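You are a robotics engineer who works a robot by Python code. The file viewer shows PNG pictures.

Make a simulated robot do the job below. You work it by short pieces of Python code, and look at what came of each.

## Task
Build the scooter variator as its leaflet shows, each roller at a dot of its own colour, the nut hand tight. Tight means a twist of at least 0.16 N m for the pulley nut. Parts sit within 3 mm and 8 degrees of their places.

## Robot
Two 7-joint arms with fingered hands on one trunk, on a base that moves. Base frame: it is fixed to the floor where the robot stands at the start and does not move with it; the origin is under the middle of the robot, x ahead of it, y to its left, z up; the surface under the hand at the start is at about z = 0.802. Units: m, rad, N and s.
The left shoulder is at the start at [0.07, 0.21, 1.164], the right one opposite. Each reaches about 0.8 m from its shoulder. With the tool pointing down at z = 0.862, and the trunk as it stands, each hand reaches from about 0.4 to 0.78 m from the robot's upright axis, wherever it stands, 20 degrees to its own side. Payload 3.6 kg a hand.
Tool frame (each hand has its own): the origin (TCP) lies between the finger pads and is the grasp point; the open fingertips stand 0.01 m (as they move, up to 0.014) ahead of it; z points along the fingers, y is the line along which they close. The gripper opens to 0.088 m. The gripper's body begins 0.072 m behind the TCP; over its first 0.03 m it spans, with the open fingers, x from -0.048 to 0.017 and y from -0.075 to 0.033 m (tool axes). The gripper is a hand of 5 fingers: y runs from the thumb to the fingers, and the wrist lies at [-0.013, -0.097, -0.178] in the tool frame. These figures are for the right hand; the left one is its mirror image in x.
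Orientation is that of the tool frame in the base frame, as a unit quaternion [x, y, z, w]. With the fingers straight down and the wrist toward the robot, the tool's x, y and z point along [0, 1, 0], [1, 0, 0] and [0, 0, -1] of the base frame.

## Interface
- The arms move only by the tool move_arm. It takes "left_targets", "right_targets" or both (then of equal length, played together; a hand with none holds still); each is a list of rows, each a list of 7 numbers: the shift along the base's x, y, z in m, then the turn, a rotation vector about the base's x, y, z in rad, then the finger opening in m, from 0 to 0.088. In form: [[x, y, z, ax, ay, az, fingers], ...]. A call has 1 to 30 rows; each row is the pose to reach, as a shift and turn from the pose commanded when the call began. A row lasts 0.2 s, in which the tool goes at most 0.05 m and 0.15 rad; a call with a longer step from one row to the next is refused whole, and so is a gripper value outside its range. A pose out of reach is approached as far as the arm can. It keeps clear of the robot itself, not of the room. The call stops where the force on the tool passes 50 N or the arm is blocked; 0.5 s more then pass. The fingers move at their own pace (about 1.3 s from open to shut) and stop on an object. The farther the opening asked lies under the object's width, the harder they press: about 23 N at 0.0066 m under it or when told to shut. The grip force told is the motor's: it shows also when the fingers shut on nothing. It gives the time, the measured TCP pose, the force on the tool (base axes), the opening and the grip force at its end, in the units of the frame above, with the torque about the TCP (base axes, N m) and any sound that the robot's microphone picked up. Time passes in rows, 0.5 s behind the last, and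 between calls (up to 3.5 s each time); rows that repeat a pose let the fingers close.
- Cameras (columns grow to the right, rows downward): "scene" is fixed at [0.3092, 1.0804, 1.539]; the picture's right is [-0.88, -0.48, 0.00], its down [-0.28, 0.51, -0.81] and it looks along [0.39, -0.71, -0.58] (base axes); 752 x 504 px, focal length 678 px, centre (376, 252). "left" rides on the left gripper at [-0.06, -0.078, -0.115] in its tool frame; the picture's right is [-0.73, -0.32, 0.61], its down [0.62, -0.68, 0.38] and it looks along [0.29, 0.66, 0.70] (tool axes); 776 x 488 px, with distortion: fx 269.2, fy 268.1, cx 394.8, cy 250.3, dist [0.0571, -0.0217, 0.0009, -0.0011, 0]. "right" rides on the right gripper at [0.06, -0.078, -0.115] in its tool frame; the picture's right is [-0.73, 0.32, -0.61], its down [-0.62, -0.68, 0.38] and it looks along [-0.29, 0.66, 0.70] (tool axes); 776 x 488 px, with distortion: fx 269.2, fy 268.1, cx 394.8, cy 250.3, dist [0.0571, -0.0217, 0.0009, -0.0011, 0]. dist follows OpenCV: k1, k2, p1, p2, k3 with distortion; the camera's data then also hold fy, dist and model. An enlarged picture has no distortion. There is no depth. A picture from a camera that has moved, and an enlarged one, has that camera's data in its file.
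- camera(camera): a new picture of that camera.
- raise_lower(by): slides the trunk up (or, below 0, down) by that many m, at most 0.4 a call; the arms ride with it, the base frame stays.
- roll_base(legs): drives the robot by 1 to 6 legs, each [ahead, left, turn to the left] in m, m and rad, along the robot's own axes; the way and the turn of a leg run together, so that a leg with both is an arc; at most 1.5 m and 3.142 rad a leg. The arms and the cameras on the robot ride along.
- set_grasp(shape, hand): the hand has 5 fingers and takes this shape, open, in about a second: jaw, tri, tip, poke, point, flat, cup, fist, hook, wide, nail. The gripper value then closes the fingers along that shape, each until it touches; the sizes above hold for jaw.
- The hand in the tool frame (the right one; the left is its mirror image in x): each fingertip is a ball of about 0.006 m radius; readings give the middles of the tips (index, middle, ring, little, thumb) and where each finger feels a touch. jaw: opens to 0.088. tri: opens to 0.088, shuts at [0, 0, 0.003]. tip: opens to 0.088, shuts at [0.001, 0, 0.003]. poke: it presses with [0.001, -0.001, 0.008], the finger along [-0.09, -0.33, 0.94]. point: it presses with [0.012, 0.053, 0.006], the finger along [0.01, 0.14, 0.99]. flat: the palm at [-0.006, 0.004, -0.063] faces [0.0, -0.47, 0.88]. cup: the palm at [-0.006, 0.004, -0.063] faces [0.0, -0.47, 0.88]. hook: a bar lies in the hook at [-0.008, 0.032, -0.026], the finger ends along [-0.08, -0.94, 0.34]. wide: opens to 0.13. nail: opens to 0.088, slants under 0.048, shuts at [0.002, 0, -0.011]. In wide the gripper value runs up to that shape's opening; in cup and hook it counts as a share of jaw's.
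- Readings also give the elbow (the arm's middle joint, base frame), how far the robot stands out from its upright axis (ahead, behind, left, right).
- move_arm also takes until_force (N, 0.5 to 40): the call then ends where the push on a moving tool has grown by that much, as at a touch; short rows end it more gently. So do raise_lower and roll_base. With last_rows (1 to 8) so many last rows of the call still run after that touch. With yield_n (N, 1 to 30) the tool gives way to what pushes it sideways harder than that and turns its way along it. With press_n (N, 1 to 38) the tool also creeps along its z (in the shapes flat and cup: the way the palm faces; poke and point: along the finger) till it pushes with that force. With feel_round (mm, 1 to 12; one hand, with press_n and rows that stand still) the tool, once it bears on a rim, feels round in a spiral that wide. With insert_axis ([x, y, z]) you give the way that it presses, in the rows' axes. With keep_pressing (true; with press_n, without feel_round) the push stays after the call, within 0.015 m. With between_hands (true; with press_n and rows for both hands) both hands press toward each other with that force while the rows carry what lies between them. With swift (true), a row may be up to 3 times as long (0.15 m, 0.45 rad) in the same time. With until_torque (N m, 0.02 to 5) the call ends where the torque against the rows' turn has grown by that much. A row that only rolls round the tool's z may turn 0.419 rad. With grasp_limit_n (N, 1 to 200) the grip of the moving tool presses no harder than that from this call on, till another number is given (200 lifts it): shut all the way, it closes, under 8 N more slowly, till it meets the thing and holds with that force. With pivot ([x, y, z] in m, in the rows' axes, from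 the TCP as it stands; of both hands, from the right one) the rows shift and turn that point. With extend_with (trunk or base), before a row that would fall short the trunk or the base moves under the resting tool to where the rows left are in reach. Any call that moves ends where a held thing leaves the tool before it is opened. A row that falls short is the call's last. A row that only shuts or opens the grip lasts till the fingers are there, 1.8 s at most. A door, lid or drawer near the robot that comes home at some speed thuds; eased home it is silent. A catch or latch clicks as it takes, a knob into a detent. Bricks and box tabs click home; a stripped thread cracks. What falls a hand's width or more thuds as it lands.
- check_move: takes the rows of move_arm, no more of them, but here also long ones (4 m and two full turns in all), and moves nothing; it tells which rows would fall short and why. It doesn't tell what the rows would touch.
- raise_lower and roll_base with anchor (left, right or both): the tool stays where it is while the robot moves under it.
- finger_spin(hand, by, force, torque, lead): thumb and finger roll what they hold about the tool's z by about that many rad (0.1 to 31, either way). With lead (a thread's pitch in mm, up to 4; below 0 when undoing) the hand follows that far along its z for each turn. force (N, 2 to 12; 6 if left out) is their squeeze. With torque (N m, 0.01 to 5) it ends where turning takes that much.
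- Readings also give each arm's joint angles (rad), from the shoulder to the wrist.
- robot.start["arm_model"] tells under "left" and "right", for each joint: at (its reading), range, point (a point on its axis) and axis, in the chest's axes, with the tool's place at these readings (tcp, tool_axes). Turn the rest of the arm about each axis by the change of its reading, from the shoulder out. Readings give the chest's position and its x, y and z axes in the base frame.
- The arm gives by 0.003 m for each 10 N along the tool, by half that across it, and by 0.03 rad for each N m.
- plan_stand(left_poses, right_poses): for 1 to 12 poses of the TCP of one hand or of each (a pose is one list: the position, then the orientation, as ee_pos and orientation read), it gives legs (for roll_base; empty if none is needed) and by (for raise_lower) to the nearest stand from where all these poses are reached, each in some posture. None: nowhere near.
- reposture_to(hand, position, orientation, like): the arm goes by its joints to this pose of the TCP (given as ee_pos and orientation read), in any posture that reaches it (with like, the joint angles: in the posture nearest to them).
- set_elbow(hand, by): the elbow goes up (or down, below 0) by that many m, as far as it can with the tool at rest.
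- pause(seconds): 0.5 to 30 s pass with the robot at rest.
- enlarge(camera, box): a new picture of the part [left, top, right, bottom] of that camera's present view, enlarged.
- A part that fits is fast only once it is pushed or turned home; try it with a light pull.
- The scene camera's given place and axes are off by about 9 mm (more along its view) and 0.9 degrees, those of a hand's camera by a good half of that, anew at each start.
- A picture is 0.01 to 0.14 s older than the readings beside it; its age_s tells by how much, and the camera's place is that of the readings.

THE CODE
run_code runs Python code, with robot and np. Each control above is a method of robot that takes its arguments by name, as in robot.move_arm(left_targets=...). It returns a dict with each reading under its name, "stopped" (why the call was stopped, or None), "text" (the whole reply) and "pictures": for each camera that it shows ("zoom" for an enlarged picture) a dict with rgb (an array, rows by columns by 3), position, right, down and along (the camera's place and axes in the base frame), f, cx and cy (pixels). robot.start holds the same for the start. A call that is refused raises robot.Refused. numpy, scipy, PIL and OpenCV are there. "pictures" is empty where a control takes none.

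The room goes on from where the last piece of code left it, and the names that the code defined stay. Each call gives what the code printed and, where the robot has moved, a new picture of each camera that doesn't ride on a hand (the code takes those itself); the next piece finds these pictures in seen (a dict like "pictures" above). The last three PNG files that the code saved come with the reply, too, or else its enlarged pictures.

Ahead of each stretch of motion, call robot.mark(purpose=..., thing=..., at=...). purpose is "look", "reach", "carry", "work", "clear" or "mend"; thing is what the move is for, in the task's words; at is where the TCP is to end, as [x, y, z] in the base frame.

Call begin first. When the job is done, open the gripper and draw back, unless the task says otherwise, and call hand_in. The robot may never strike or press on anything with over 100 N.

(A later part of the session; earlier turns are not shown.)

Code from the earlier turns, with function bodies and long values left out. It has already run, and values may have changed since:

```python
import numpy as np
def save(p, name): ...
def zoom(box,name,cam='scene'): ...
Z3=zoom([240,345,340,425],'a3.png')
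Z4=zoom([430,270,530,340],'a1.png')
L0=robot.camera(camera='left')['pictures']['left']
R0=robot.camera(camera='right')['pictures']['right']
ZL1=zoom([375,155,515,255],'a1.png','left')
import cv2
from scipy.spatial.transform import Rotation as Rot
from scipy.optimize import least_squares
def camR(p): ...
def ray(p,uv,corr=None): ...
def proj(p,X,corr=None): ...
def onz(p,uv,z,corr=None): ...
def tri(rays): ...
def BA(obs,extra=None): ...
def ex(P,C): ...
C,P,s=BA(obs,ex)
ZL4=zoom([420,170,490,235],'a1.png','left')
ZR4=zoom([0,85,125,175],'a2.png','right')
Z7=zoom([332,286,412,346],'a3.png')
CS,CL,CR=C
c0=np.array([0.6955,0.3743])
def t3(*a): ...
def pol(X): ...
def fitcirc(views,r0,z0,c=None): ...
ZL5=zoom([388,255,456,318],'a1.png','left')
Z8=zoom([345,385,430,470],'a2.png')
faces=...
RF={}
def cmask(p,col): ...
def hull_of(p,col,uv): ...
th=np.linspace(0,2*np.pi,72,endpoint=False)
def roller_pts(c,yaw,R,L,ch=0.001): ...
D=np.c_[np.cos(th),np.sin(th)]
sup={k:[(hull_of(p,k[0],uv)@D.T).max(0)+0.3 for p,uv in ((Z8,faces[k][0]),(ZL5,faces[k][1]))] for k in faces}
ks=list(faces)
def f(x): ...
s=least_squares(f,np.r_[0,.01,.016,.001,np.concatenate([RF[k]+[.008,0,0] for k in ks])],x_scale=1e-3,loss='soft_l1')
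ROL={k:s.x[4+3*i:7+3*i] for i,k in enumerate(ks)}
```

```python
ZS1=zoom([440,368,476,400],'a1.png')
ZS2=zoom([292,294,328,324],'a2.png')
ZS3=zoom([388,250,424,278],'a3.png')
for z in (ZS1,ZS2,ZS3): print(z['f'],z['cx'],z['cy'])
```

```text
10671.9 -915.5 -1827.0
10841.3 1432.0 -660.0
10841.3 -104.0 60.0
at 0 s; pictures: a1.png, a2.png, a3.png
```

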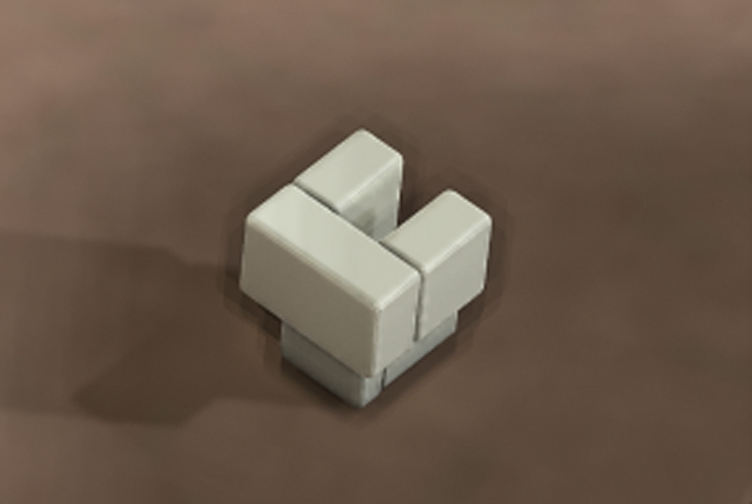

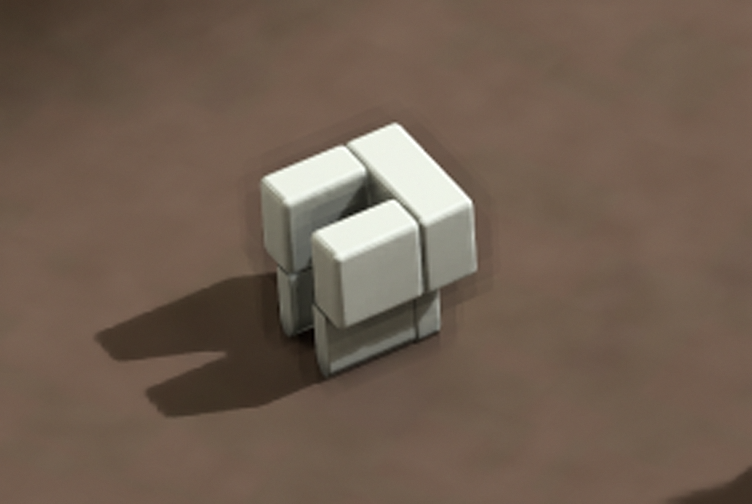

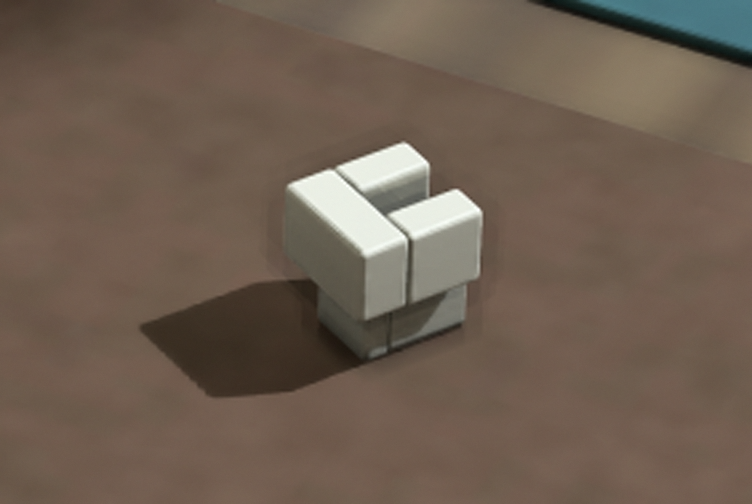

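```python
ZT1=zoom([468,261,498,284],'a1.png','left')
ZT2=zoom([420,167,448,189],'a2.png','left')
ZT3=zoom([509,121,540,144],'a3.png','left')
for z in (ZT1,ZT2,ZT3): print(z['f'],z['cx'],z['cy'])
```

```text
3932.3 -893.5 -79.6
3932.3 -182.9 1299.2
3932.3 -1475.1 1941.8
at 0 s; pictures: a1.png, a2.png, a3.png
```

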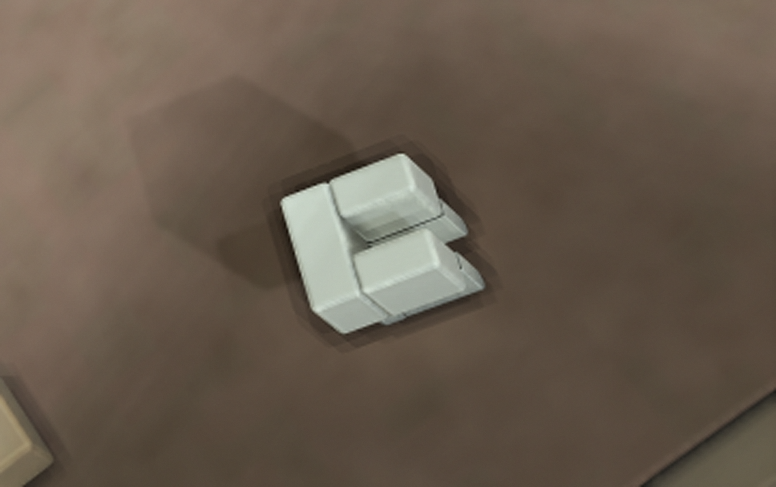

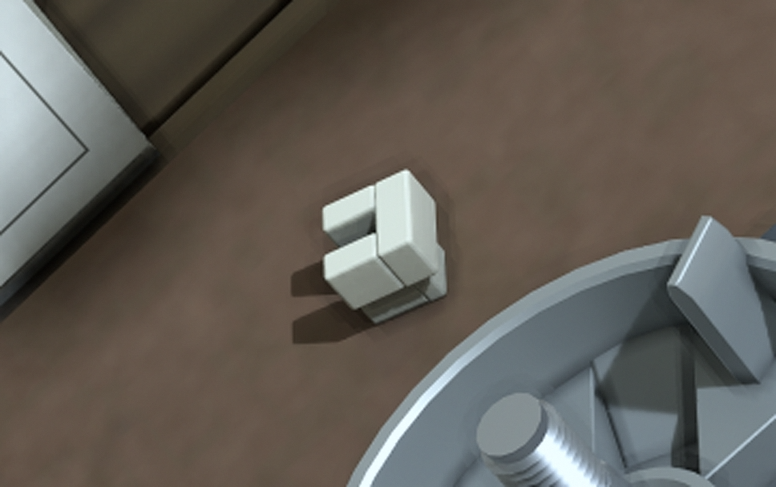

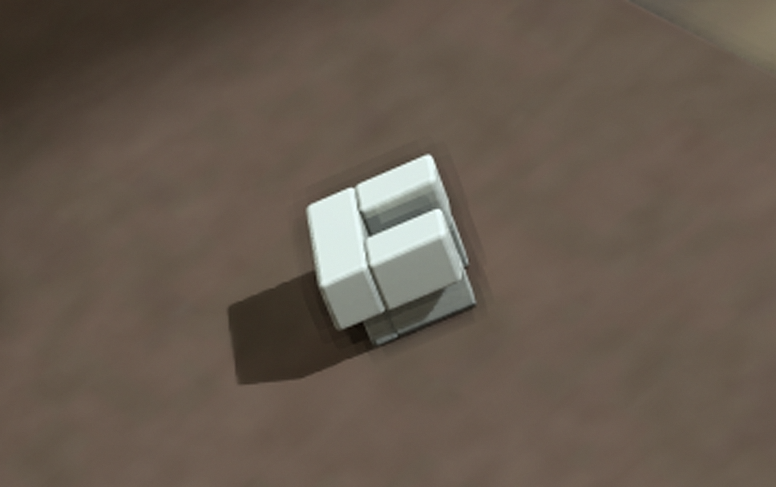

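```python
SL={}
for n,(za,zb,pa,pb) in {
 'S1':(ZS1,ZT1,[(245,217),(378,308),(492,217),(361,126)],[(280,200),(313,308),(441,264),(404,152)]),
 'S2':(ZS2,ZT2,[(398,121),(475,201),(337,260),(260,179)],[(408,168),(410,245),(323,281),(322,207)]),
 'S3':(ZS3,ZT3,[(285,186),(364,259),(484,212),(406,140)],[(306,207),(321,283),(449,235),(431,153)])}.items():
    Q=np.array([t3((za,a,CS),(zb,b,CL))[0] for a,b in zip(pa,pb)])
    u=(Q[2]+Q[3]-Q[0]-Q[1])/2; v=(Q[0]+Q[3]-Q[1]-Q[2])/2
    zz=Q[:,2].mean()
    Q2=np.array([onz(za,a,zz,CS) for a in pa]); u2=(Q2[2]+Q2[3]-Q2[0]-Q2[1])/2; v2=(Q2[0]+Q2[3]-Q2[1]-Q2[2])/2
    SL[n]=(Q.mean(0),np.degrees(np.arctan2(u2[1],u2[0])))
    print(n,Q.mean(0),'len',np.linalg.norm(u),'wid',np.linalg.norm(v),'ang',np.degrees(np.arctan2(u[1],u[0])),np.degrees(np.arctan2(v[1],v[0])),np.degrees(np.arctan2(u2[1],u2[0])),np.degrees(np.arctan2(v2[1],v2[0])),Q[:,2])
def loc(n,X):
    c,a=SL[n];a=np.radians(a);d=X-c; return np.round(1000*np.array([d[0]*np.cos(a)+d[1]*np.sin(a),-d[0]*np.sin(a)+d[1]*np.cos(a),d[2]]),1)
print('slot',[loc('S1',onz(ZS1,uv,SL['S1'][0][2],CS)) for uv in [(404,155),(450,187),(293,182),(421,271),(382,242)]])
print('S1 foot front',loc('S1',t3((ZS1,(457,332),CS),(ZT1,(486,286),CL))[0]))
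print('S1 head bottom back',loc('S1',t3((ZS1,(372,378),CS),(ZT1,(344,335),CL))[0]))
for uv in [(328,378),(440,332),(287,337)]: print('S2',loc('S2',onz(ZS2,uv,.802,CS)))
X=t3((ZS2,(328,378),CS),(ZT2,(375,324),CL))[0];print('S2 foot',X,loc('S2',X))
X=t3((ZS2,(440,332),CS),(ZT2,(447,294),CL))[0];print('S2 foot',X,loc('S2',X))
X=t3((ZS3,(368,360),CS),(ZT3,(376,344),CL))[0];print('S3 foot',X,loc('S3',X))
X=t3((ZS3,(466,322),CS),(ZT3,(476,304),CL))[0];print('S3 foot',X,loc('S3',X))
# plate
pc=P['plate']
for a,b in [((402,132),(209,330)),((445,143),(220,341)),((488,351),(173,461)),((447,379),(158,471)),((169,274),(105,383)),((174,311),(96,403)),((450,317),(173,441)),((410,342),(158,448))]:
    X,e=t3((Z3,a,CS),(ZL1,b,CL)); d=X-pc; print('plate',X,e,np.hypot(*d[:2]),np.degrees(np.arctan2(d[1],d[0])))
def wid(p,a,b,z,cc): return np.linalg.norm(onz(p,a,z,cc)-onz(p,b,z,cc))
print('boss od',wid(Z3,(294,240),(409,232),.8145,CS),'hole',wid(Z3,(320,235),(383,232),.8145,CS),'chamf',wid(Z3,(314,232),(389,229),.8157,CS))
print('bush od',wid(Z4,(305,272),(413,280),.8375,CS),'hole',wid(Z4,(327,274),(392,278),.8375,CS),'chamf',wid(Z4,(323,271),(396,276),.8385,CS))
hx=[onz(Z4,uv,.8181,CS) for uv in [(384,150),(415,129),(461,137),(477,166),(446,187),(399,179)]]
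for h in hx: d=h-P['nut'];print('nut',np.hypot(*d[:2]),np.degrees(np.arctan2(d[1],d[0])))
print(np.mean(hx,0),'hole',wid(Z4,(403,156),(458,159),.8181,CS),'flange',wid(Z4,(373,196),(479,204),.805,CS))
```

```text
S1 [0.5334 0.4134 0.821 ] len 0.016284770482441712 wid 0.015461850954373371 ang -107.40630499285086 -16.56437021037398 -106.99768246419309 -17.1915123512109 [0.821  0.821  0.8208 0.8212]
S2 [0.8132 0.3735 0.8215] len 0.01631915639257024 wid 0.016183406769017226 ang 62.65758890487904 -27.28212904042657 63.79629845499643 -26.53566417975671 [0.8214 0.8216 0.8216 0.8213]
S3 [0.7287 0.1854 0.8224] len 0.0162879682450753 wid 0.015209202406509503 ang -120.24567190203076 -28.438049307857124 -118.43562578830955 -30.29874977773191 [0.8225 0.8222 0.8221 0.8228]
slot [array([8.2, 2.3, 0. ]), array([ 8.1, -3.2, -0. ]), array([-1.8,  7.3,  0. ]), array([-1.9, -8.1,  0. ]), array([-1.7, -3.3,  0. ])]
S1 foot front [  8.5  -5.  -17.3]
S1 head bottom back [-8.  -8.  -9.2]
S2 [  7.5   2.4 -19.5]
S2 [ -5.7   2.7 -19.5]
S2 [  7.7  -5.6 -19.5]
S2 foot [0.813  0.383  0.8036] [  8.5   4.3 -17.9]
S2 foot [0.8071 0.3709 0.8031] [ -5.    4.2 -18.4]
S3 foot [0.727  0.1921 0.805 ] [ -5.   -4.8 -17.4]
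S3 foot [0.7201 0.1809 0.8054] [  8.1  -5.4 -16.9]
plate [0.7664 0.4885 0.8047] [0.7 0.7] 0.04206192436598867 -71.39939704505194
plate [0.7554 0.4865 0.8045] [0.7 0.7] 0.04196604650798497 -86.6621609356189
plate [0.7107 0.537  0.8063] [0.6 0.6] 0.04313068619194241 168.50589477966273
plate [0.7148 0.5472 0.8041] [0.1 0.1] 0.04260389964483257 153.76558119652105
plate [0.7878 0.5524 0.8046] [0.5 0.5] 0.04228735809960933 34.58075474753492
plate [0.7796 0.5615 0.8055] [0.3 0.3] 0.042506221891359317 51.287083002465444
plate [0.7233 0.5326 0.8053] [0.5 0.5] 0.030020645194387758 171.89192431557055
plate [0.728  0.542  0.8035] [0.5 0.5] 0.02853570147926754 151.3643977691717
boss od 0.02630727312934424 hole 0.014430481093997416 chamf 0.01717148871234742
bush od 0.023874581889116838 hole 0.014375519126509676 chamf 0.016127264920724894
nut 0.010851972471690145 15.409734763240497
nut 0.010758043204657137 -49.790149660605294
nut 0.011277757319011705 -109.2913893029118
nut 0.01113545333104921 -169.1490129660804
nut 0.011514346067314463 129.68703590164148
nut 0.011899257671773727 73.52854471857837
[0.5708 0.1938 0.8181] hole 0.012892248162115112 flange 0.02498587854541461
at 0 s; pictures: none, as the robot has not moved
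```

```python
AM=robot.start['arm_model']
def fk(h,q,full=False):
    m=AM[h]; R=np.eye(3); t=np.zeros(3); pts=[];axs=[]
    for i in range(7):
        a=np.array(m['axis'][i]);a=a/np.linalg.norm(a);p=np.array(m['point'][i])
        pts.append(R@p+t);axs.append(R@a)
        Ri=Rot.from_rotvec(a*(q[i]-m['at'][i])).as_matrix()
        t=t+R@(p-Ri@p); R=R@Ri
    P_=R@np.array(m['tcp'])+t; T=R@np.array(m['tool_axes']).T
    return (P_,T,np.array(pts),np.array(axs)) if full else (P_,T)
R0m=np.array([[0,1,0],[1,0,0],[0,0,-1.]]).T
def Ryaw(d): return Rot.from_euler('z',d,degrees=True).as_matrix()@R0m
def ik(h,p,R,q0,it=80):
    rg=np.array(AM[h]['range']);q=np.array(q0,float);mid=rg.mean(1);hw=(rg[:,1]-rg[:,0])/2
    for k in range(it):
        P_,T,pts,axs=fk(h,q,True)
        e=np.r_[p-P_,0.3*Rot.from_matrix(R@T.T).as_rotvec()]
        J=np.vstack([np.cross(axs,P_-pts).T,0.3*axs.T])
        Ji=J.T@np.linalg.inv(J@J.T+1e-4*np.eye(6))
        g=-((q-mid)/hw)**5*0.15 if k<it-10 else 0*q
        dq=Ji@e+(np.eye(7)-Ji@J)@g
        dq*=min(1,0.3/(np.abs(dq).max()+1e-9)); q=np.clip(q+dq,rg[:,0],rg[:,1])
    return q,np.linalg.norm(e),np.min(np.minimum(q-rg[:,0],rg[:,1]-q)),pts[3]
for h in ('right',):
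  for bx,by,dz in [(0.12,0.37,0),(0.12,0.45,0),(0.12,0.55,0),(0.12,0.45,0.1),(0.12,0.55,0.1),(0.12,0.45,-0.08)]:
    ch=np.array([bx,by,1.164+dz]); out=[]
    q0=ik(h,np.array([.695,.374,.85])-ch,Ryaw(20),AM[h]['at'])[0]
    for sg in (1,-1):
        q=q0
        for yw in (range(30,181,30) if sg>0 else range(0,-121,-30)):
            q,e,m,el=ik(h,np.array([.695,.374,.85])-ch,Ryaw(yw),q,40); out.append((yw,round(m,2) if e<1e-3 else 'X'))
    print(h,bx,by,dz,' '.join('%d:%s'%o for o in sorted(out)))
print('table edge',[onz(robot.start['pictures']['scene'],uv,0.80,CS) for uv in [(548,290),(461,460),(575,235)]])
print('leg foot',onz(robot.start['pictures']['scene'],(545,374),0,CS), onz(L0,(572,336),0,CL))
print('base',[onz(L0,uv,0.25,CL) for uv in [(668,392),(700,360),(690,460)]],[onz(robot.start['pictures']['scene'],uv,0.25,CS) for uv in [(665,445),(750,445),(640,495)]])
print('leaflet',onz(robot.start['pictures']['scene'],(266,305),0.80,CS),onz(robot.start['pictures']['scene'],(68,497),0.80,CS), t3((robot.start['pictures']['scene'],(174,146),CS),(L0,(333,74),CL)))
print('spring',t3((robot.start['pictures']['scene'],(432,168),CS),(R0,(314,234),CR)),t3((robot.start['pictures']['scene'],(403,137),CS),(R0,(380,221),CR)),t3((robot.start['pictures']['scene'],(494,93),CS),(R0,(420,305),CR)))
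```

```text
right 0.12 0.37 0 -120:X -90:X -60:X -30:0.09 0:0.22 30:0.48 60:0.6 90:0.34 120:X 150:X 180:X
right 0.12 0.45 0 -120:X -90:X -60:0.02 -30:0.1 0:0.25 30:0.53 60:0.59 90:0.3 120:X 150:X 180:X
right 0.12 0.55 0 -120:X -90:X -60:0.04 -30:0.09 0:0.33 30:0.6 60:0.53 90:0.22 120:X 150:X 180:X
right 0.12 0.45 0.1 -120:X -90:X -60:0.0 -30:0.04 0:0.33 30:0.67 60:0.7 90:0.34 120:X 150:X 180:X
right 0.12 0.55 0.1 -120:X -90:X -60:0.01 -30:0.1 0:0.45 30:0.77 60:0.64 90:0.25 120:X 150:X 180:X
right 0.12 0.45 -0.08 -120:X -90:X -60:0.03 -30:0.12 0:0.24 30:0.46 60:0.5 90:0.25 120:X 150:X 180:X
table edge [array([0.4867, 0.115 , 0.8   ]), array([0.4805, 0.5217, 0.8   ]), array([ 0.4916, -0.08  ,  0.8   ])]
leg foot [ 0.5607 -0.5106  0.    ] [0.5341 0.3736 0.    ]
base [array([0.2842, 0.2859, 0.25  ]), array([0.3121, 0.1826, 0.25  ]), array([0.1634, 0.3506, 0.25  ])] [array([ 0.2032, -0.1642,  0.25  ]), array([ 0.0273, -0.2612,  0.25  ]), array([0.228 , 0.0038, 0.25  ])]
leaflet [0.8933 0.3874 0.8   ] [0.8871 0.8093 0.8   ] (array([1.033 , 0.3949, 1.064 ]), array([2.1, 2.1]))
spring (array([0.7369, 0.0646, 0.9465]), array([6., 6.])) (array([ 0.836 , -0.0088,  0.9557]), array([3.4, 3.4])) (array([ 0.6819, -0.0817,  1.0473]), array([8.5, 8.5]))
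at 0 s; pictures: none, as the robot has not moved
```

```python
def pp(r,a,z): return np.array([c0[0]+r*np.cos(np.radians(a)),c0[1]+r*np.sin(np.radians(a)),z])
tasks={'right':[('bush',[.563,.265,.833],30),('bushin',pp(0,0,.85),30),('rol',[.603,.533,.826],1),('rol',[.562,.488,.826],1),('271',pp(25,271,.845)*[1,1,1],1),('331',pp(.025,331,.845),61),('151',pp(.025,151,.845),61),('S3',[.729,.185,.818],-29),('S3in',pp(.036,301,.86),31),('nut',[.571,.194,.812],42),('nutin',pp(0,0,.87),0),('nutin',pp(0,0,.87),80),('plate',[.753,.528,.81],20)],
'left':[('rol',[.561,.577,.826],1),('rol',[.604,.488,.826],1),('91',pp(.025,91,.845),1),('31',pp(.025,31,.845),-59),('211',pp(.025,211,.845),-59),('plate',[.753,.528,.81],-30),('S1',[.533,.413,.817],-17),('S1in',pp(.036,181,.86),-89),('S2',[.813,.374,.817],-27),('S2in',pp(.036,61,.86),-29)]}
tasks['right'][4]=('271',pp(.025,271,.845),1)
for bx,by,dz in [(0.12,0.37,0),(0.12,0.37,0.08),(0.12,0.37,0.15),(0.08,0.37,0.08),(0.15,0.37,0.08),(0.12,0.43,0.08),(0.15,0.43,0.15)]:
    ch=np.array([bx,by,1.164+dz]); print(bx,by,dz)
    for h in tasks:
        q0=ik(h,np.array([.695,.374,.85])-ch,Ryaw(20 if h=='right' else -20),AM[h]['at'])[0]; out=[]
        for n,p,yw in tasks[h]:
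            q,e,m,el=ik(h,np.array(p)-ch,Ryaw(yw),q0,60); out.append('%s:%s'%(n,round(m,2) if e<1e-3 else 'X'))
        print('   ',h,' '.join(out))
def quat(yw): return list(Rot.from_matrix(Ryaw(yw)).as_quat())
print(robot.plan_stand(left_poses=[list(map(float,p))+quat(y) for n,p,y in tasks['left']],right_poses=[list(map(float,p))+quat(y) for n,p,y in tasks['right'][:12]])['text'])
```

```text
0.12 0.37 0
    right bush:0.37 bushin:0.47 rol:0.12 rol:0.1 271:0.25 331:0.57 151:0.59 S3:0.18 S3in:0.51 nut:0.49 nutin:0.24 nutin:0.43 plate:X
    left rol:X rol:X 91:X 31:X 211:X plate:X S1:X S1in:X S2:X S2in:X
0.12 0.37 0.08
    right bush:0.52 bushin:0.56 rol:0.11 rol:0.02 271:0.29 331:0.66 151:0.68 S3:0.24 S3in:0.6 nut:0.68 nutin:0.25 nutin:0.49 plate:X
    left rol:X rol:X 91:X 31:X 211:X plate:X S1:X S1in:X S2:X S2in:X
0.12 0.37 0.15
    right bush:0.65 bushin:0.63 rol:0.11 rol:0.14 271:0.42 331:0.51 151:0.63 S3:0.38 S3in:0.69 nut:0.91 nutin:0.34 nutin:0.52 plate:X
    left rol:0.46 rol:0.34 91:0.38 31:0.55 211:0.64 plate:0.58 S1:0.38 S1in:0.46 S2:X S2in:0.66
0.08 0.37 0.08
    right bush:0.56 bushin:0.62 rol:0.15 rol:0.09 271:0.38 331:0.48 151:0.62 S3:0.32 S3in:0.65 nut:0.83 nutin:0.32 nutin:0.4 plate:X
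    left rol:X rol:X 91:X 31:X 211:X plate:X S1:X S1in:X S2:X S2in:X
0.15 0.37 0.08
    right bush:0.45 bushin:0.51 rol:0.05 rol:0.0 271:0.24 331:0.7 151:0.69 S3:0.18 S3in:0.56 nut:0.58 nutin:0.2 nutin:0.55 plate:X
    left rol:X rol:X 91:X 31:X 211:X plate:X S1:X S1in:X S2:X S2in:X
0.12 0.43 0.08
    right bush:0.54 bushin:0.6 rol:0.09 rol:0.02 271:0.33 331:0.64 151:0.69 S3:0.31 S3in:0.64 nut:0.73 nutin:0.27 nutin:0.46 plate:X
    left rol:X rol:X 91:X 31:X 211:X plate:X S1:X S1in:X S2:X S2in:X
0.15 0.43 0.15
    right bush:0.65 bushin:0.69 rol:0.16 rol:0.1 271:0.39 331:0.77 151:0.83 S3:0.38 S3in:0.74 nut:0.85 nutin:0.3 nutin:0.57 plate:X
    left rol:X rol:X 91:X 31:X 211:X plate:X S1:X S1in:X S2:X S2in:X
legs: [[0.225, 0.45, 0.0]]
by: 0.0
at 0 s; pictures: scene
```

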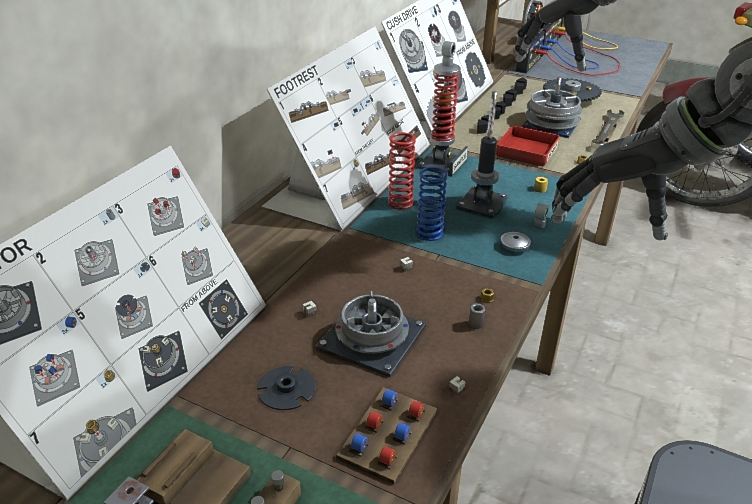

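```python
seed=AM['right']['at']
for bx,by,dz in [(0.12,0.37,0.08),(0.12,0.37,0.15),(0.12,0.42,0.12),(0.14,0.42,0.15),(0.10,0.42,0.12),(0.14,0.46,0.15)]:
    ch=np.array([bx,by,1.164+dz]); print(bx,by,dz)
    for h in tasks:
        q0=ik(h,np.array([.695,.374,.85])-ch,Ryaw(20 if h=='right' else -20),seed)[0]; out=[]
        for n,p,yw in tasks[h]:
            q,e,m,el=ik(h,np.array(p)-ch,Ryaw(yw),q0,60); out.append('%s:%s'%(n,round(m,2) if e<1e-3 else 'X'))
        print('   ',h,' '.join(out),q0)
ch=np.array([.13,.42,1.164+.12])
for h,p,yw in [('right',pp(.025,271,.845),1),('right',pp(.025,331,.845),61),('right',[.562,.488,.826],1),('left',pp(.025,31,.845),-59),('left',pp(.036,181,.86),-89),('left',[.562,.577,.826],1),('left',[.813,.374,.817],-27)]:
    q,e,m,el=ik(h,np.array(p)-ch,Ryaw(yw),seed,120); print(h,yw,q,round(e,4),el+ch)
```

```text
0.12 0.37 0.08
    right bush:0.52 bushin:0.56 rol:0.11 rol:0.02 271:0.29 331:0.66 151:0.68 S3:0.24 S3in:0.6 nut:0.68 nutin:0.25 nutin:0.49 plate:X [ 1.0683  0.3101 -1.5321  1.3525  0.5955 -0.9229  0.9614]
    left rol:0.35 rol:0.22 91:0.28 31:0.67 211:0.69 plate:0.82 S1:0.22 S1in:0.46 S2:X S2in:0.59 [ 1.0651  0.3408 -1.5277  1.3737  0.5997 -0.9141  0.9527]
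0.12 0.37 0.15
    right bush:0.65 bushin:0.63 rol:0.11 rol:0.14 271:0.42 331:0.51 151:0.63 S3:0.38 S3in:0.69 nut:0.91 nutin:0.34 nutin:0.52 plate:X [ 0.9116  0.2213 -1.4629  1.1268  0.4852 -0.7833  0.8888]
    left rol:0.47 rol:0.35 91:0.4 31:0.56 211:0.66 plate:0.59 S1:0.38 S1in:0.49 S2:X S2in:0.72 [ 0.9106  0.2517 -1.4626  1.15    0.4924 -0.7752  0.8837]
0.12 0.42 0.12
    right bush:0.65 bushin:0.66 rol:0.15 rol:0.04 271:0.39 331:0.68 151:0.75 S3:0.36 S3in:0.7 nut:0.84 nutin:0.31 nutin:0.49 plate:X [ 0.9658  0.4018 -1.4809  1.3264  0.5571 -0.816   0.8795]
    left rol:0.3 rol:0.22 91:0.32 31:0.5 211:0.57 plate:0.71 S1:0.24 S1in:0.49 S2:X S2in:0.63 [ 0.9743  0.1476 -1.4885  1.1354  0.5107 -0.8631  0.9346]
0.14 0.42 0.15
    right bush:0.68 bushin:0.7 rol:0.19 rol:0.1 271:0.4 331:0.73 151:0.81 S3:0.39 S3in:0.74 nut:0.87 nutin:0.31 nutin:0.55 plate:X [ 0.8895  0.402  -1.476   1.3273  0.4635 -0.7909  0.9254]
    left rol:0.34 rol:0.25 91:0.34 31:0.51 211:0.57 plate:0.72 S1:0.29 S1in:0.55 S2:X S2in:0.63 [ 0.8955  0.1473 -1.4789  1.1362  0.4164 -0.8425  0.9721]
0.1 0.42 0.12
    right bush:0.71 bushin:0.69 rol:0.21 rol:0.09 271:0.43 331:0.62 151:0.72 S3:0.41 S3in:0.72 nut:0.91 nutin:0.35 nutin:0.44 plate:X [ 0.9803  0.3565 -1.4635  1.218   0.6124 -0.7777  0.8032]
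    left rol:0.32 rol:0.25 91:0.38 31:0.38 211:0.51 plate:0.55 S1:0.28 S1in:0.44 S2:X S2in:0.57 [ 0.9874  0.0987 -1.4646  1.0113  0.5605 -0.8126  0.853 ]
0.14 0.46 0.15
    right bush:0.69 bushin:0.74 rol:0.18 rol:0.11 271:0.45 331:0.73 151:0.82 S3:0.45 S3in:0.78 nut:0.92 nutin:0.35 nutin:0.52 plate:X [ 0.8854  0.5033 -1.4707  1.3763  0.4981 -0.7468  0.8845]
    left rol:0.26 rol:0.2 91:0.34 31:0.37 211:0.45 plate:0.62 S1:0.26 S1in:0.42 S2:X S2in:0.51 [ 0.8959  0.0161 -1.4716  1.0035  0.4035 -0.8408  0.9702]
right 1 [ 0.9147  0.4151 -1.4519  1.3959  0.3724 -1.0359  1.248 ] 0.0 [0.4317 0.1109 1.1087]
right 61 [ 0.916   0.3441 -1.2289  0.994   1.3915 -0.7605 -0.6545] 0.0 [0.4403 0.1305 1.1106]
right 1 [ 0.8511  0.142  -1.6819  1.5402  0.1935 -1.3703  1.6308] 0.0 [0.4274 0.1934 1.0792]
left -59 [ 0.9505  0.1311 -1.285   0.8619  1.2677 -0.7103 -0.4709] 0.0 [0.4532 0.6411 1.1129]
left -89 [ 0.968   0.1685 -1.3155  0.9699  1.5507 -0.9286 -1.0046] 0.0 [0.4551 0.6523 1.117 ]
left 1 [ 0.5778  0.8102 -1.3456  1.9246  0.1063 -1.1283  1.3837] 0.0 [0.3302 0.8314 1.0943]
left -27 [ 1.0668 -0.1395 -1.9038  0.3479  1.5443 -0.4115  0.1681] 0.0647 [0.4421 0.5249 1.1282]
at 0 s; pictures: none, as the robot has not moved
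```

```python
robot.mark(purpose='reach',thing='bush',at=[0.563,0.265,0.835])
r=robot.set_grasp(shape='tip',hand='right'); print(r['text'])
ZH=zoom([535,120,725,250],'a1.png')
R1=robot.camera(camera='right')['pictures']['right']; save(R1,'a2.png')
```

```text
time: 0.9
left_ee_pos: [0.3769, 0.4271, 1.1514]
left_orientation: [0.707, 0.707, -0.001, 0.0]
left_force: [-0.2, -1.0, 0.0]
left_ft_torque: [-0.02, 0.04, -0.02]
left_finger_gap: 0.0877
left_finger_force: 0.1
left_shape: jaw
left_fingertips: [[-0.0055, 0.049, 0.0015], [0.0092, 0.0494, 0.0033], [0.0242, 0.0504, -0.0004], [0.0363, 0.0472, -0.016], [0.0004, -0.0499, 0.0007]]
left_joint angles: [0.754, 2.094, -0.459, 2.094, 1.909, -1.052, 0.281]
left_elbow: [-0.0062, 0.4835, 1.2868]
right_ee_pos: [0.5686, 0.0201, 1.1633]
right_orientation: [0.708, 0.707, -0.001, -0.001]
right_force: [0.1, -0.7, -0.4]
right_ft_torque: [0.02, -0.05, -0.03]
right_finger_gap: 0.088
right_finger_force: 0.1
right_shape: tip
right_fingertips: [[-0.0001, 0.0492, 0.0022], [-0.0075, -0.003, -0.0359], [-0.0204, -0.0055, -0.0423], [-0.0306, -0.0081, -0.0474], [-0.0003, -0.0501, 0.0005]]
right_joint angles: [2.07, 0.237, -1.679, 1.445, 1.445, -1.414, 1.225]
right_elbow: [0.3415, -0.2532, 1.3075]
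trunk travel left (down, up): [-0.7, 0.24]
robot x, y, heading: [0.0024, 0.0008, -0.003]
stands out: [0.625, 0.267, 0.555, 0.317]
chest position: [0.0024, 0.002, 1.1644]
chest axes: [[1.0, 0.0, -0.002], [0.0, 1.0, -0.0015], [0.002, 0.0015, 1.0]]
at 1 s; pictures: scene, a1.png, a2.png
```

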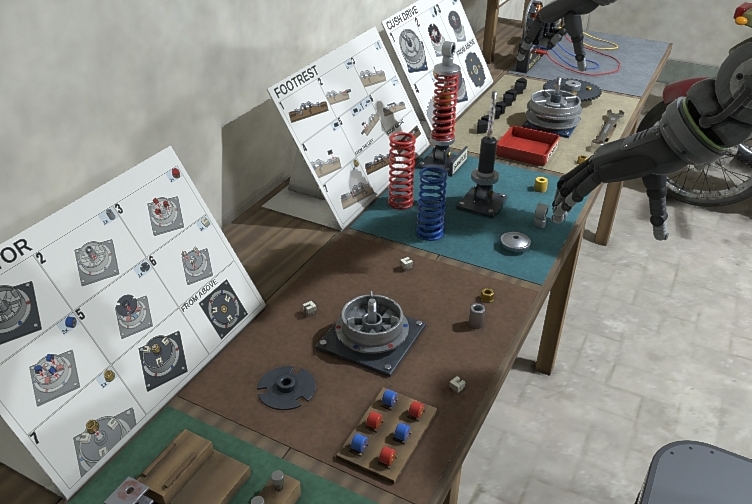

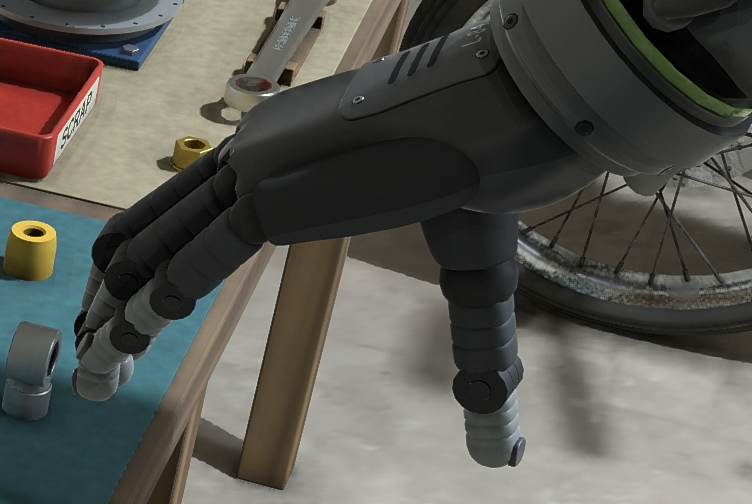

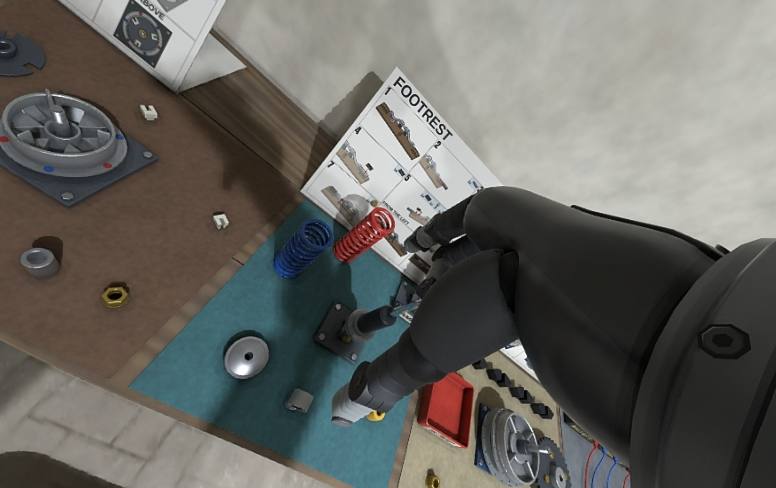

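```python
print('floor things',onz(L0,(360,478),0,CL),onz(L0,(398,470),0,CL),onz(L0,(400,437),0,CL))
def Rl(yw,lean=0,pitch=0):  # lean about the pinch axis (tool y), pitch about tool x
    return Ryaw(yw)@Rot.from_euler('y',lean,degrees=True).as_matrix()@Rot.from_euler('x',pitch,degrees=True).as_matrix()
print(Rl(0,15)[:,2])
T2={'right':[('bush',[.563,.265,.835],30,0),('R1',[.562,.488,.826],1,0),('R1l',[.562,.488,.826],1,15),('R2l',[.604,.533,.826],1,15),('R2up',[.604,.533,.92],1,15),('271',pp(.022,271,.85),1,0),('331',pp(.022,331,.85),61,0),('151',pp(.022,151,.85),61,0),('S3',[.729,.185,.818],-29,0),('S3in',pp(.036,301,.86),31,0),('nut',[.571,.194,.812],42,0),('nutin',pp(0,0,.87),0,0),('nutin',pp(0,0,.87),80,0)],
'left':[('R3',[.561,.577,.826],1,0),('B2',[.562,.533,.826],1,0),('91',pp(.022,91,.85),1,0),('31',pp(.022,31,.85),-59,0),('211',pp(.022,211,.85),-59,0),('plate',[.753,.528,.81],-50,0),('S1',[.533,.413,.817],-17,0),('S1in',pp(.036,181,.86),-89,0),('S2',[.813,.374,.817],-27,0),('S2in',pp(.036,61,.86),-29,0),('wait',[.56,.74,.95],-45,0)]}
for bx,by,dz in [(0.15,0.38,0),(0.15,0.41,0),(0.14,0.39,0)]:
    ch=np.array([bx,by,1.164+dz]); print(bx,by,dz)
    for h in T2:
        q0=ik(h,np.array([.695,.374,.85])-ch,Ryaw(20 if h=='right' else -20),seed)[0]; out=[]
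        for n,p,yw,ln in T2[h]:
            q,e,m,el=ik(h,np.array(p)-ch,Rl(yw,ln),q0,60); out.append('%s:%s'%(n,round(m,2) if e<1e-3 else 'X'))
        print('   ',h,' '.join(out))
```

```text
floor things [0.4686 1.5557 0.    ] [0.424  1.3256 0.    ] [0.5289 1.2651 0.    ]
[ 0.      0.2588 -0.9659]
0.15 0.38 0
    right bush:0.26 R1:0.08 R1l:0.07 R2l:0.14 R2up:0.2 271:0.22 331:0.6 151:0.6 S3:0.15 S3in:0.48 nut:0.39 nutin:0.21 nutin:0.48
    left R3:0.18 B2:0.07 91:0.21 31:0.6 211:0.6 plate:0.67 S1:0.07 S1in:0.47 S2:0.54 S2in:0.46 wait:0.49
0.15 0.41 0
    right bush:0.25 R1:0.08 R1l:0.06 R2l:0.14 R2up:0.2 271:0.23 331:0.59 151:0.6 S3:0.17 S3in:0.5 nut:0.41 nutin:0.21 nutin:0.47
    left R3:0.1 B2:0.03 91:0.2 31:0.6 211:0.59 plate:0.68 S1:0.06 S1in:0.47 S2:0.45 S2in:0.45 wait:0.41
0.14 0.39 0
    right bush:0.29 R1:0.08 R1l:0.08 R2l:0.16 R2up:0.21 271:0.23 331:0.59 151:0.6 S3:0.17 S3in:0.5 nut:0.43 nutin:0.22 nutin:0.46
    left R3:0.16 B2:0.08 91:0.21 31:0.6 211:0.59 plate:0.66 S1:0.08 S1in:0.45 S2:0.47 S2in:0.47 wait:0.49
at 1 s; pictures: none, as the robot has not moved
```

```python
ST={}
def upd(r):
    for k,v in r.items():
        if k not in('pictures','text'): ST[k]=v
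    return r
def pose(h): return np.array(ST[h+'_ee_pos'],float),Rot.from_quat(ST[h+'_orientation']).as_matrix()
def ypr(R):
    z=R[:,2]; return np.round([np.degrees(np.arctan2(R[1,1],R[0,1])),np.degrees(z[0]),np.degrees(z[1])],2)
def show(r,hs=('left','right')):
    print('t',r.get('time'),'stopped',r['stopped'])
    for h in hs:
        p,R=pose(h); print(h,p,ypr(R),'F',ST[h+'_force'],'T',ST[h+'_ft_torque'],'gap',ST[h+'_finger_gap'],'grip',ST[h+'_finger_force'],'q',np.round(ST[h+'_joint angles'],2))
    known=('time','left_','right_','trunk travel','robot x','stands out','chest')
    for l in r['text'].split('\n'):
        if not l.startswith(known) or 'touch' in l or 'mean' in l: print('  >',l)
robot.mark(purpose='reach',thing='bush',at=[0.563,0.265,0.835])
r=upd(robot.roll_base(legs=[[0.148,0.38,0.0]])); print(r['text'])
robot.mark(purpose='reach',thing='red roller',at=[0.56,0.74,0.95])
r=upd(robot.set_grasp(shape='tip',hand='left')); show(r)
L1=robot.camera(camera='left')['pictures']['left']; save(L1,'a1.png')
R1=robot.camera(camera='right')['pictures']['right']; save(R1,'a2.png')
```

```text
time: 3.4
left_ee_pos: [0.5271, 0.8091, 1.1515]
left_orientation: [0.708, 0.707, -0.002, 0.0]
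left_force: [0.1, 0.0, -0.1]
left_ft_torque: [-0.01, 0.01, 0.0]
left_finger_gap: 0.0877
left_finger_force: 0.0
left_shape: jaw
left_fingertips: [[-0.0055, 0.049, 0.0015], [0.0092, 0.0494, 0.0033], [0.0242, 0.0504, -0.0004], [0.0363, 0.0472, -0.016], [0.0004, -0.0499, 0.0007]]
left_joint angles: [0.75, 2.096, -0.45, 2.1, 1.909, -1.054, 0.29]
left_elbow: [0.1429, 0.8664, 1.2875]
right_ee_pos: [0.7186, 0.403, 1.1641]
right_orientation: [0.708, 0.706, -0.002, 0.0]
right_force: [0.4, 1.0, -0.7]
right_ft_torque: [-0.03, 0.04, -0.01]
right_finger_gap: 0.088
right_finger_force: 0.1
right_shape: tip
right_fingertips: [[-0.0001, 0.0492, 0.0022], [-0.0073, -0.0029, -0.0397], [-0.0211, -0.006, -0.0459], [-0.0317, -0.0074, -0.0513], [-0.0003, -0.0501, 0.0005]]
right_joint angles: [2.07, 0.246, -1.677, 1.452, 1.445, -1.412, 1.223]
right_elbow: [0.4884, 0.1276, 1.3066]
trunk travel left (down, up): [-0.7, 0.24]
robot x, y, heading: [0.1459, 0.3823, 0.001]
stands out: [0.626, 0.267, 0.559, 0.316]
chest position: [0.1524, 0.3878, 1.1636]
chest axes: [[1.0, -0.0017, -0.003], [0.0017, 1.0, -0.0045], [0.003, 0.0045, 1.0]]
t 4.3 stopped None
left [0.5274 0.8081 1.1523] [-0.08 -0.08 -0.08] F [-0.1, -0.1, 0.7] T [-0.01, 0.04, 0.0] gap 0.0872 grip 0.0 q [ 0.75  2.09 -0.46  2.09  1.91 -1.05  0.28]
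right [0.7186 0.401  1.1636] [-0.16 -0.16  0.  ] F [-0.4, 0.0, -0.7] T [0.01, -0.02, -0.02] gap 0.088 grip 0.1 q [ 2.07  0.24 -1.68  1.44  1.44 -1.41  1.22]
at 4 s; pictures: scene, a1.png, a2.png
```

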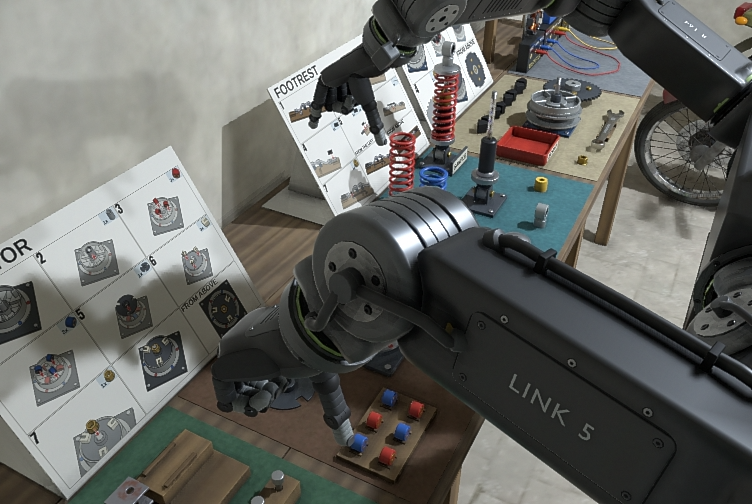

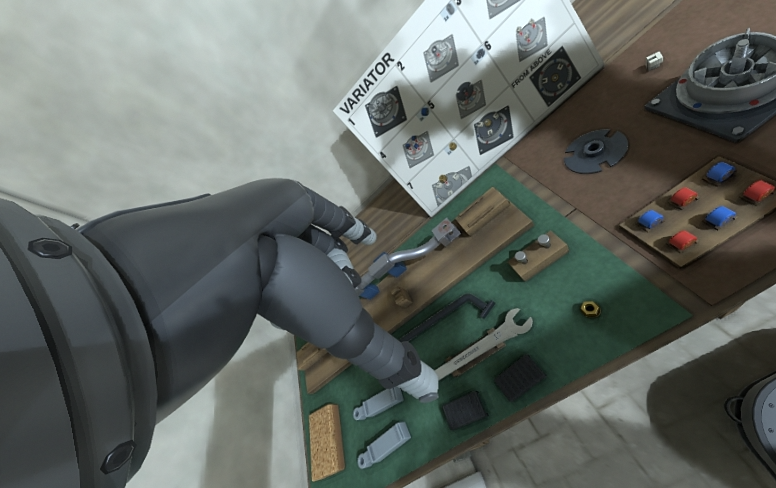

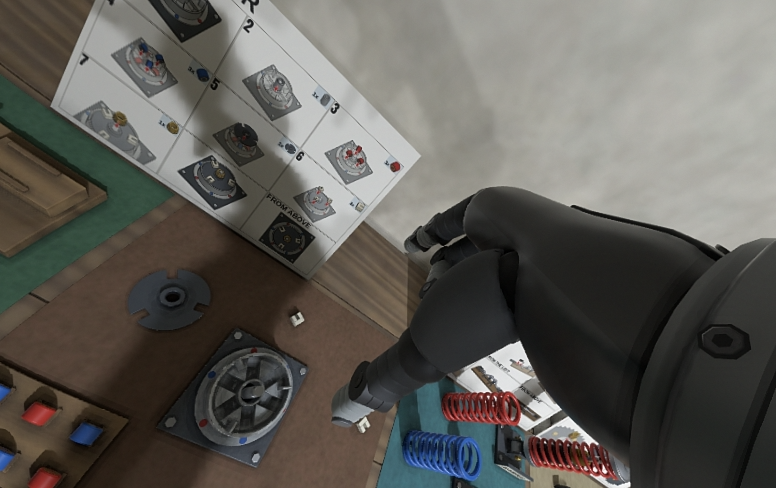

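```python
Y1=zoom([160,322,315,472],'a1.png','right')
Y2=zoom([195,345,300,445],'a2.png','right')
Y3=zoom([330,0,610,215],'a3.png','left')
for z in (Y1,Y2): print({k:v for k,v in z.items() if k!='rgb'})
```

```text
{'position': array([0.6397, 0.4608, 1.2786]), 'right': array([ 0.3211, -0.7252,  0.6091]), 'down': array([-0.6832, -0.6228, -0.3812]), 'along': array([ 0.6558, -0.2938, -0.6954]), 'f': 898.0, 'cx': 895.1, 'cy': -231.8, 'age_s': 0.053}
{'position': array([0.6397, 0.4608, 1.2786]), 'right': array([ 0.3211, -0.7252,  0.6091]), 'down': array([-0.6832, -0.6228, -0.3812]), 'along': array([ 0.6558, -0.2938, -0.6954]), 'f': 1343.8, 'cx': 1101.3, 'cy': -460.3, 'age_s': 0.053}
at 4 s; pictures: a1.png, a2.png, a3.png
```

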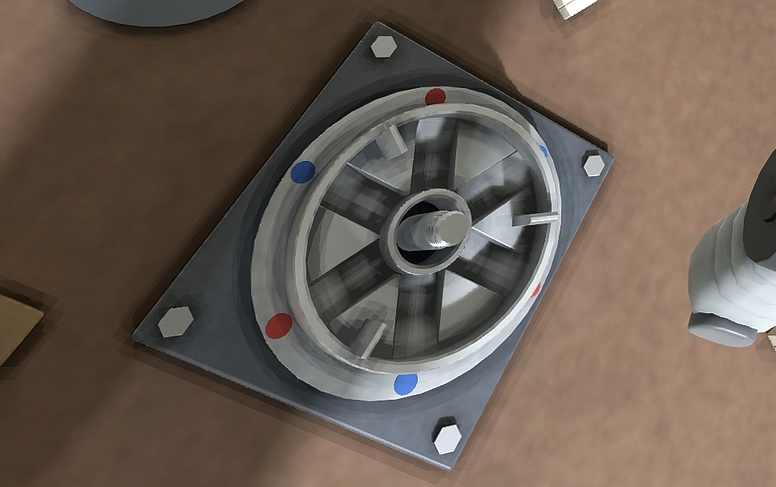

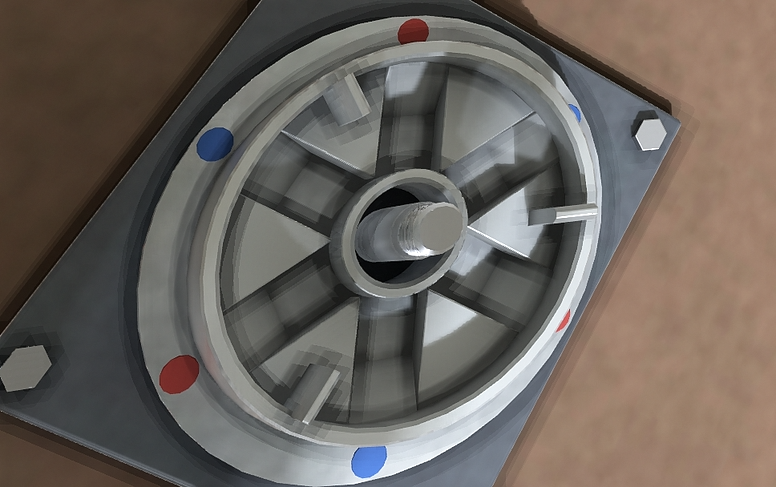

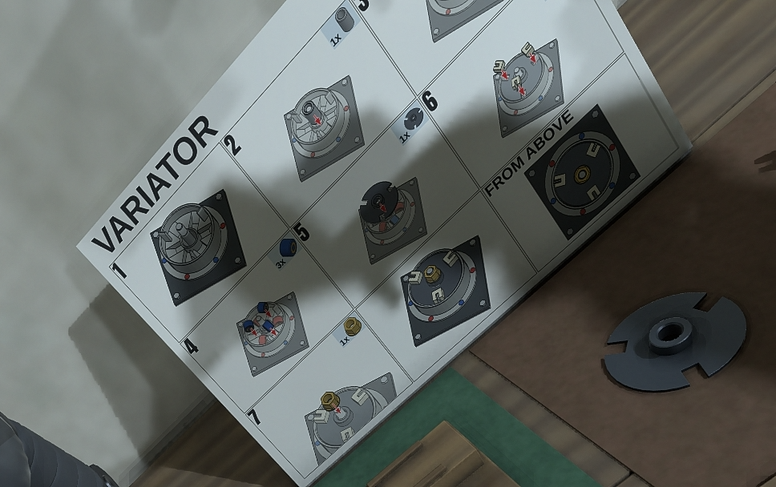

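```python
Y4=zoom([120,255,320,345],'a1.png','right')
Y5=zoom([635,15,776,150],'a2.png','left')
Y6=zoom([555,115,776,275],'a3.png','left')
```

```text
at 4 s; pictures: a1.png, a2.png, a3.png
```

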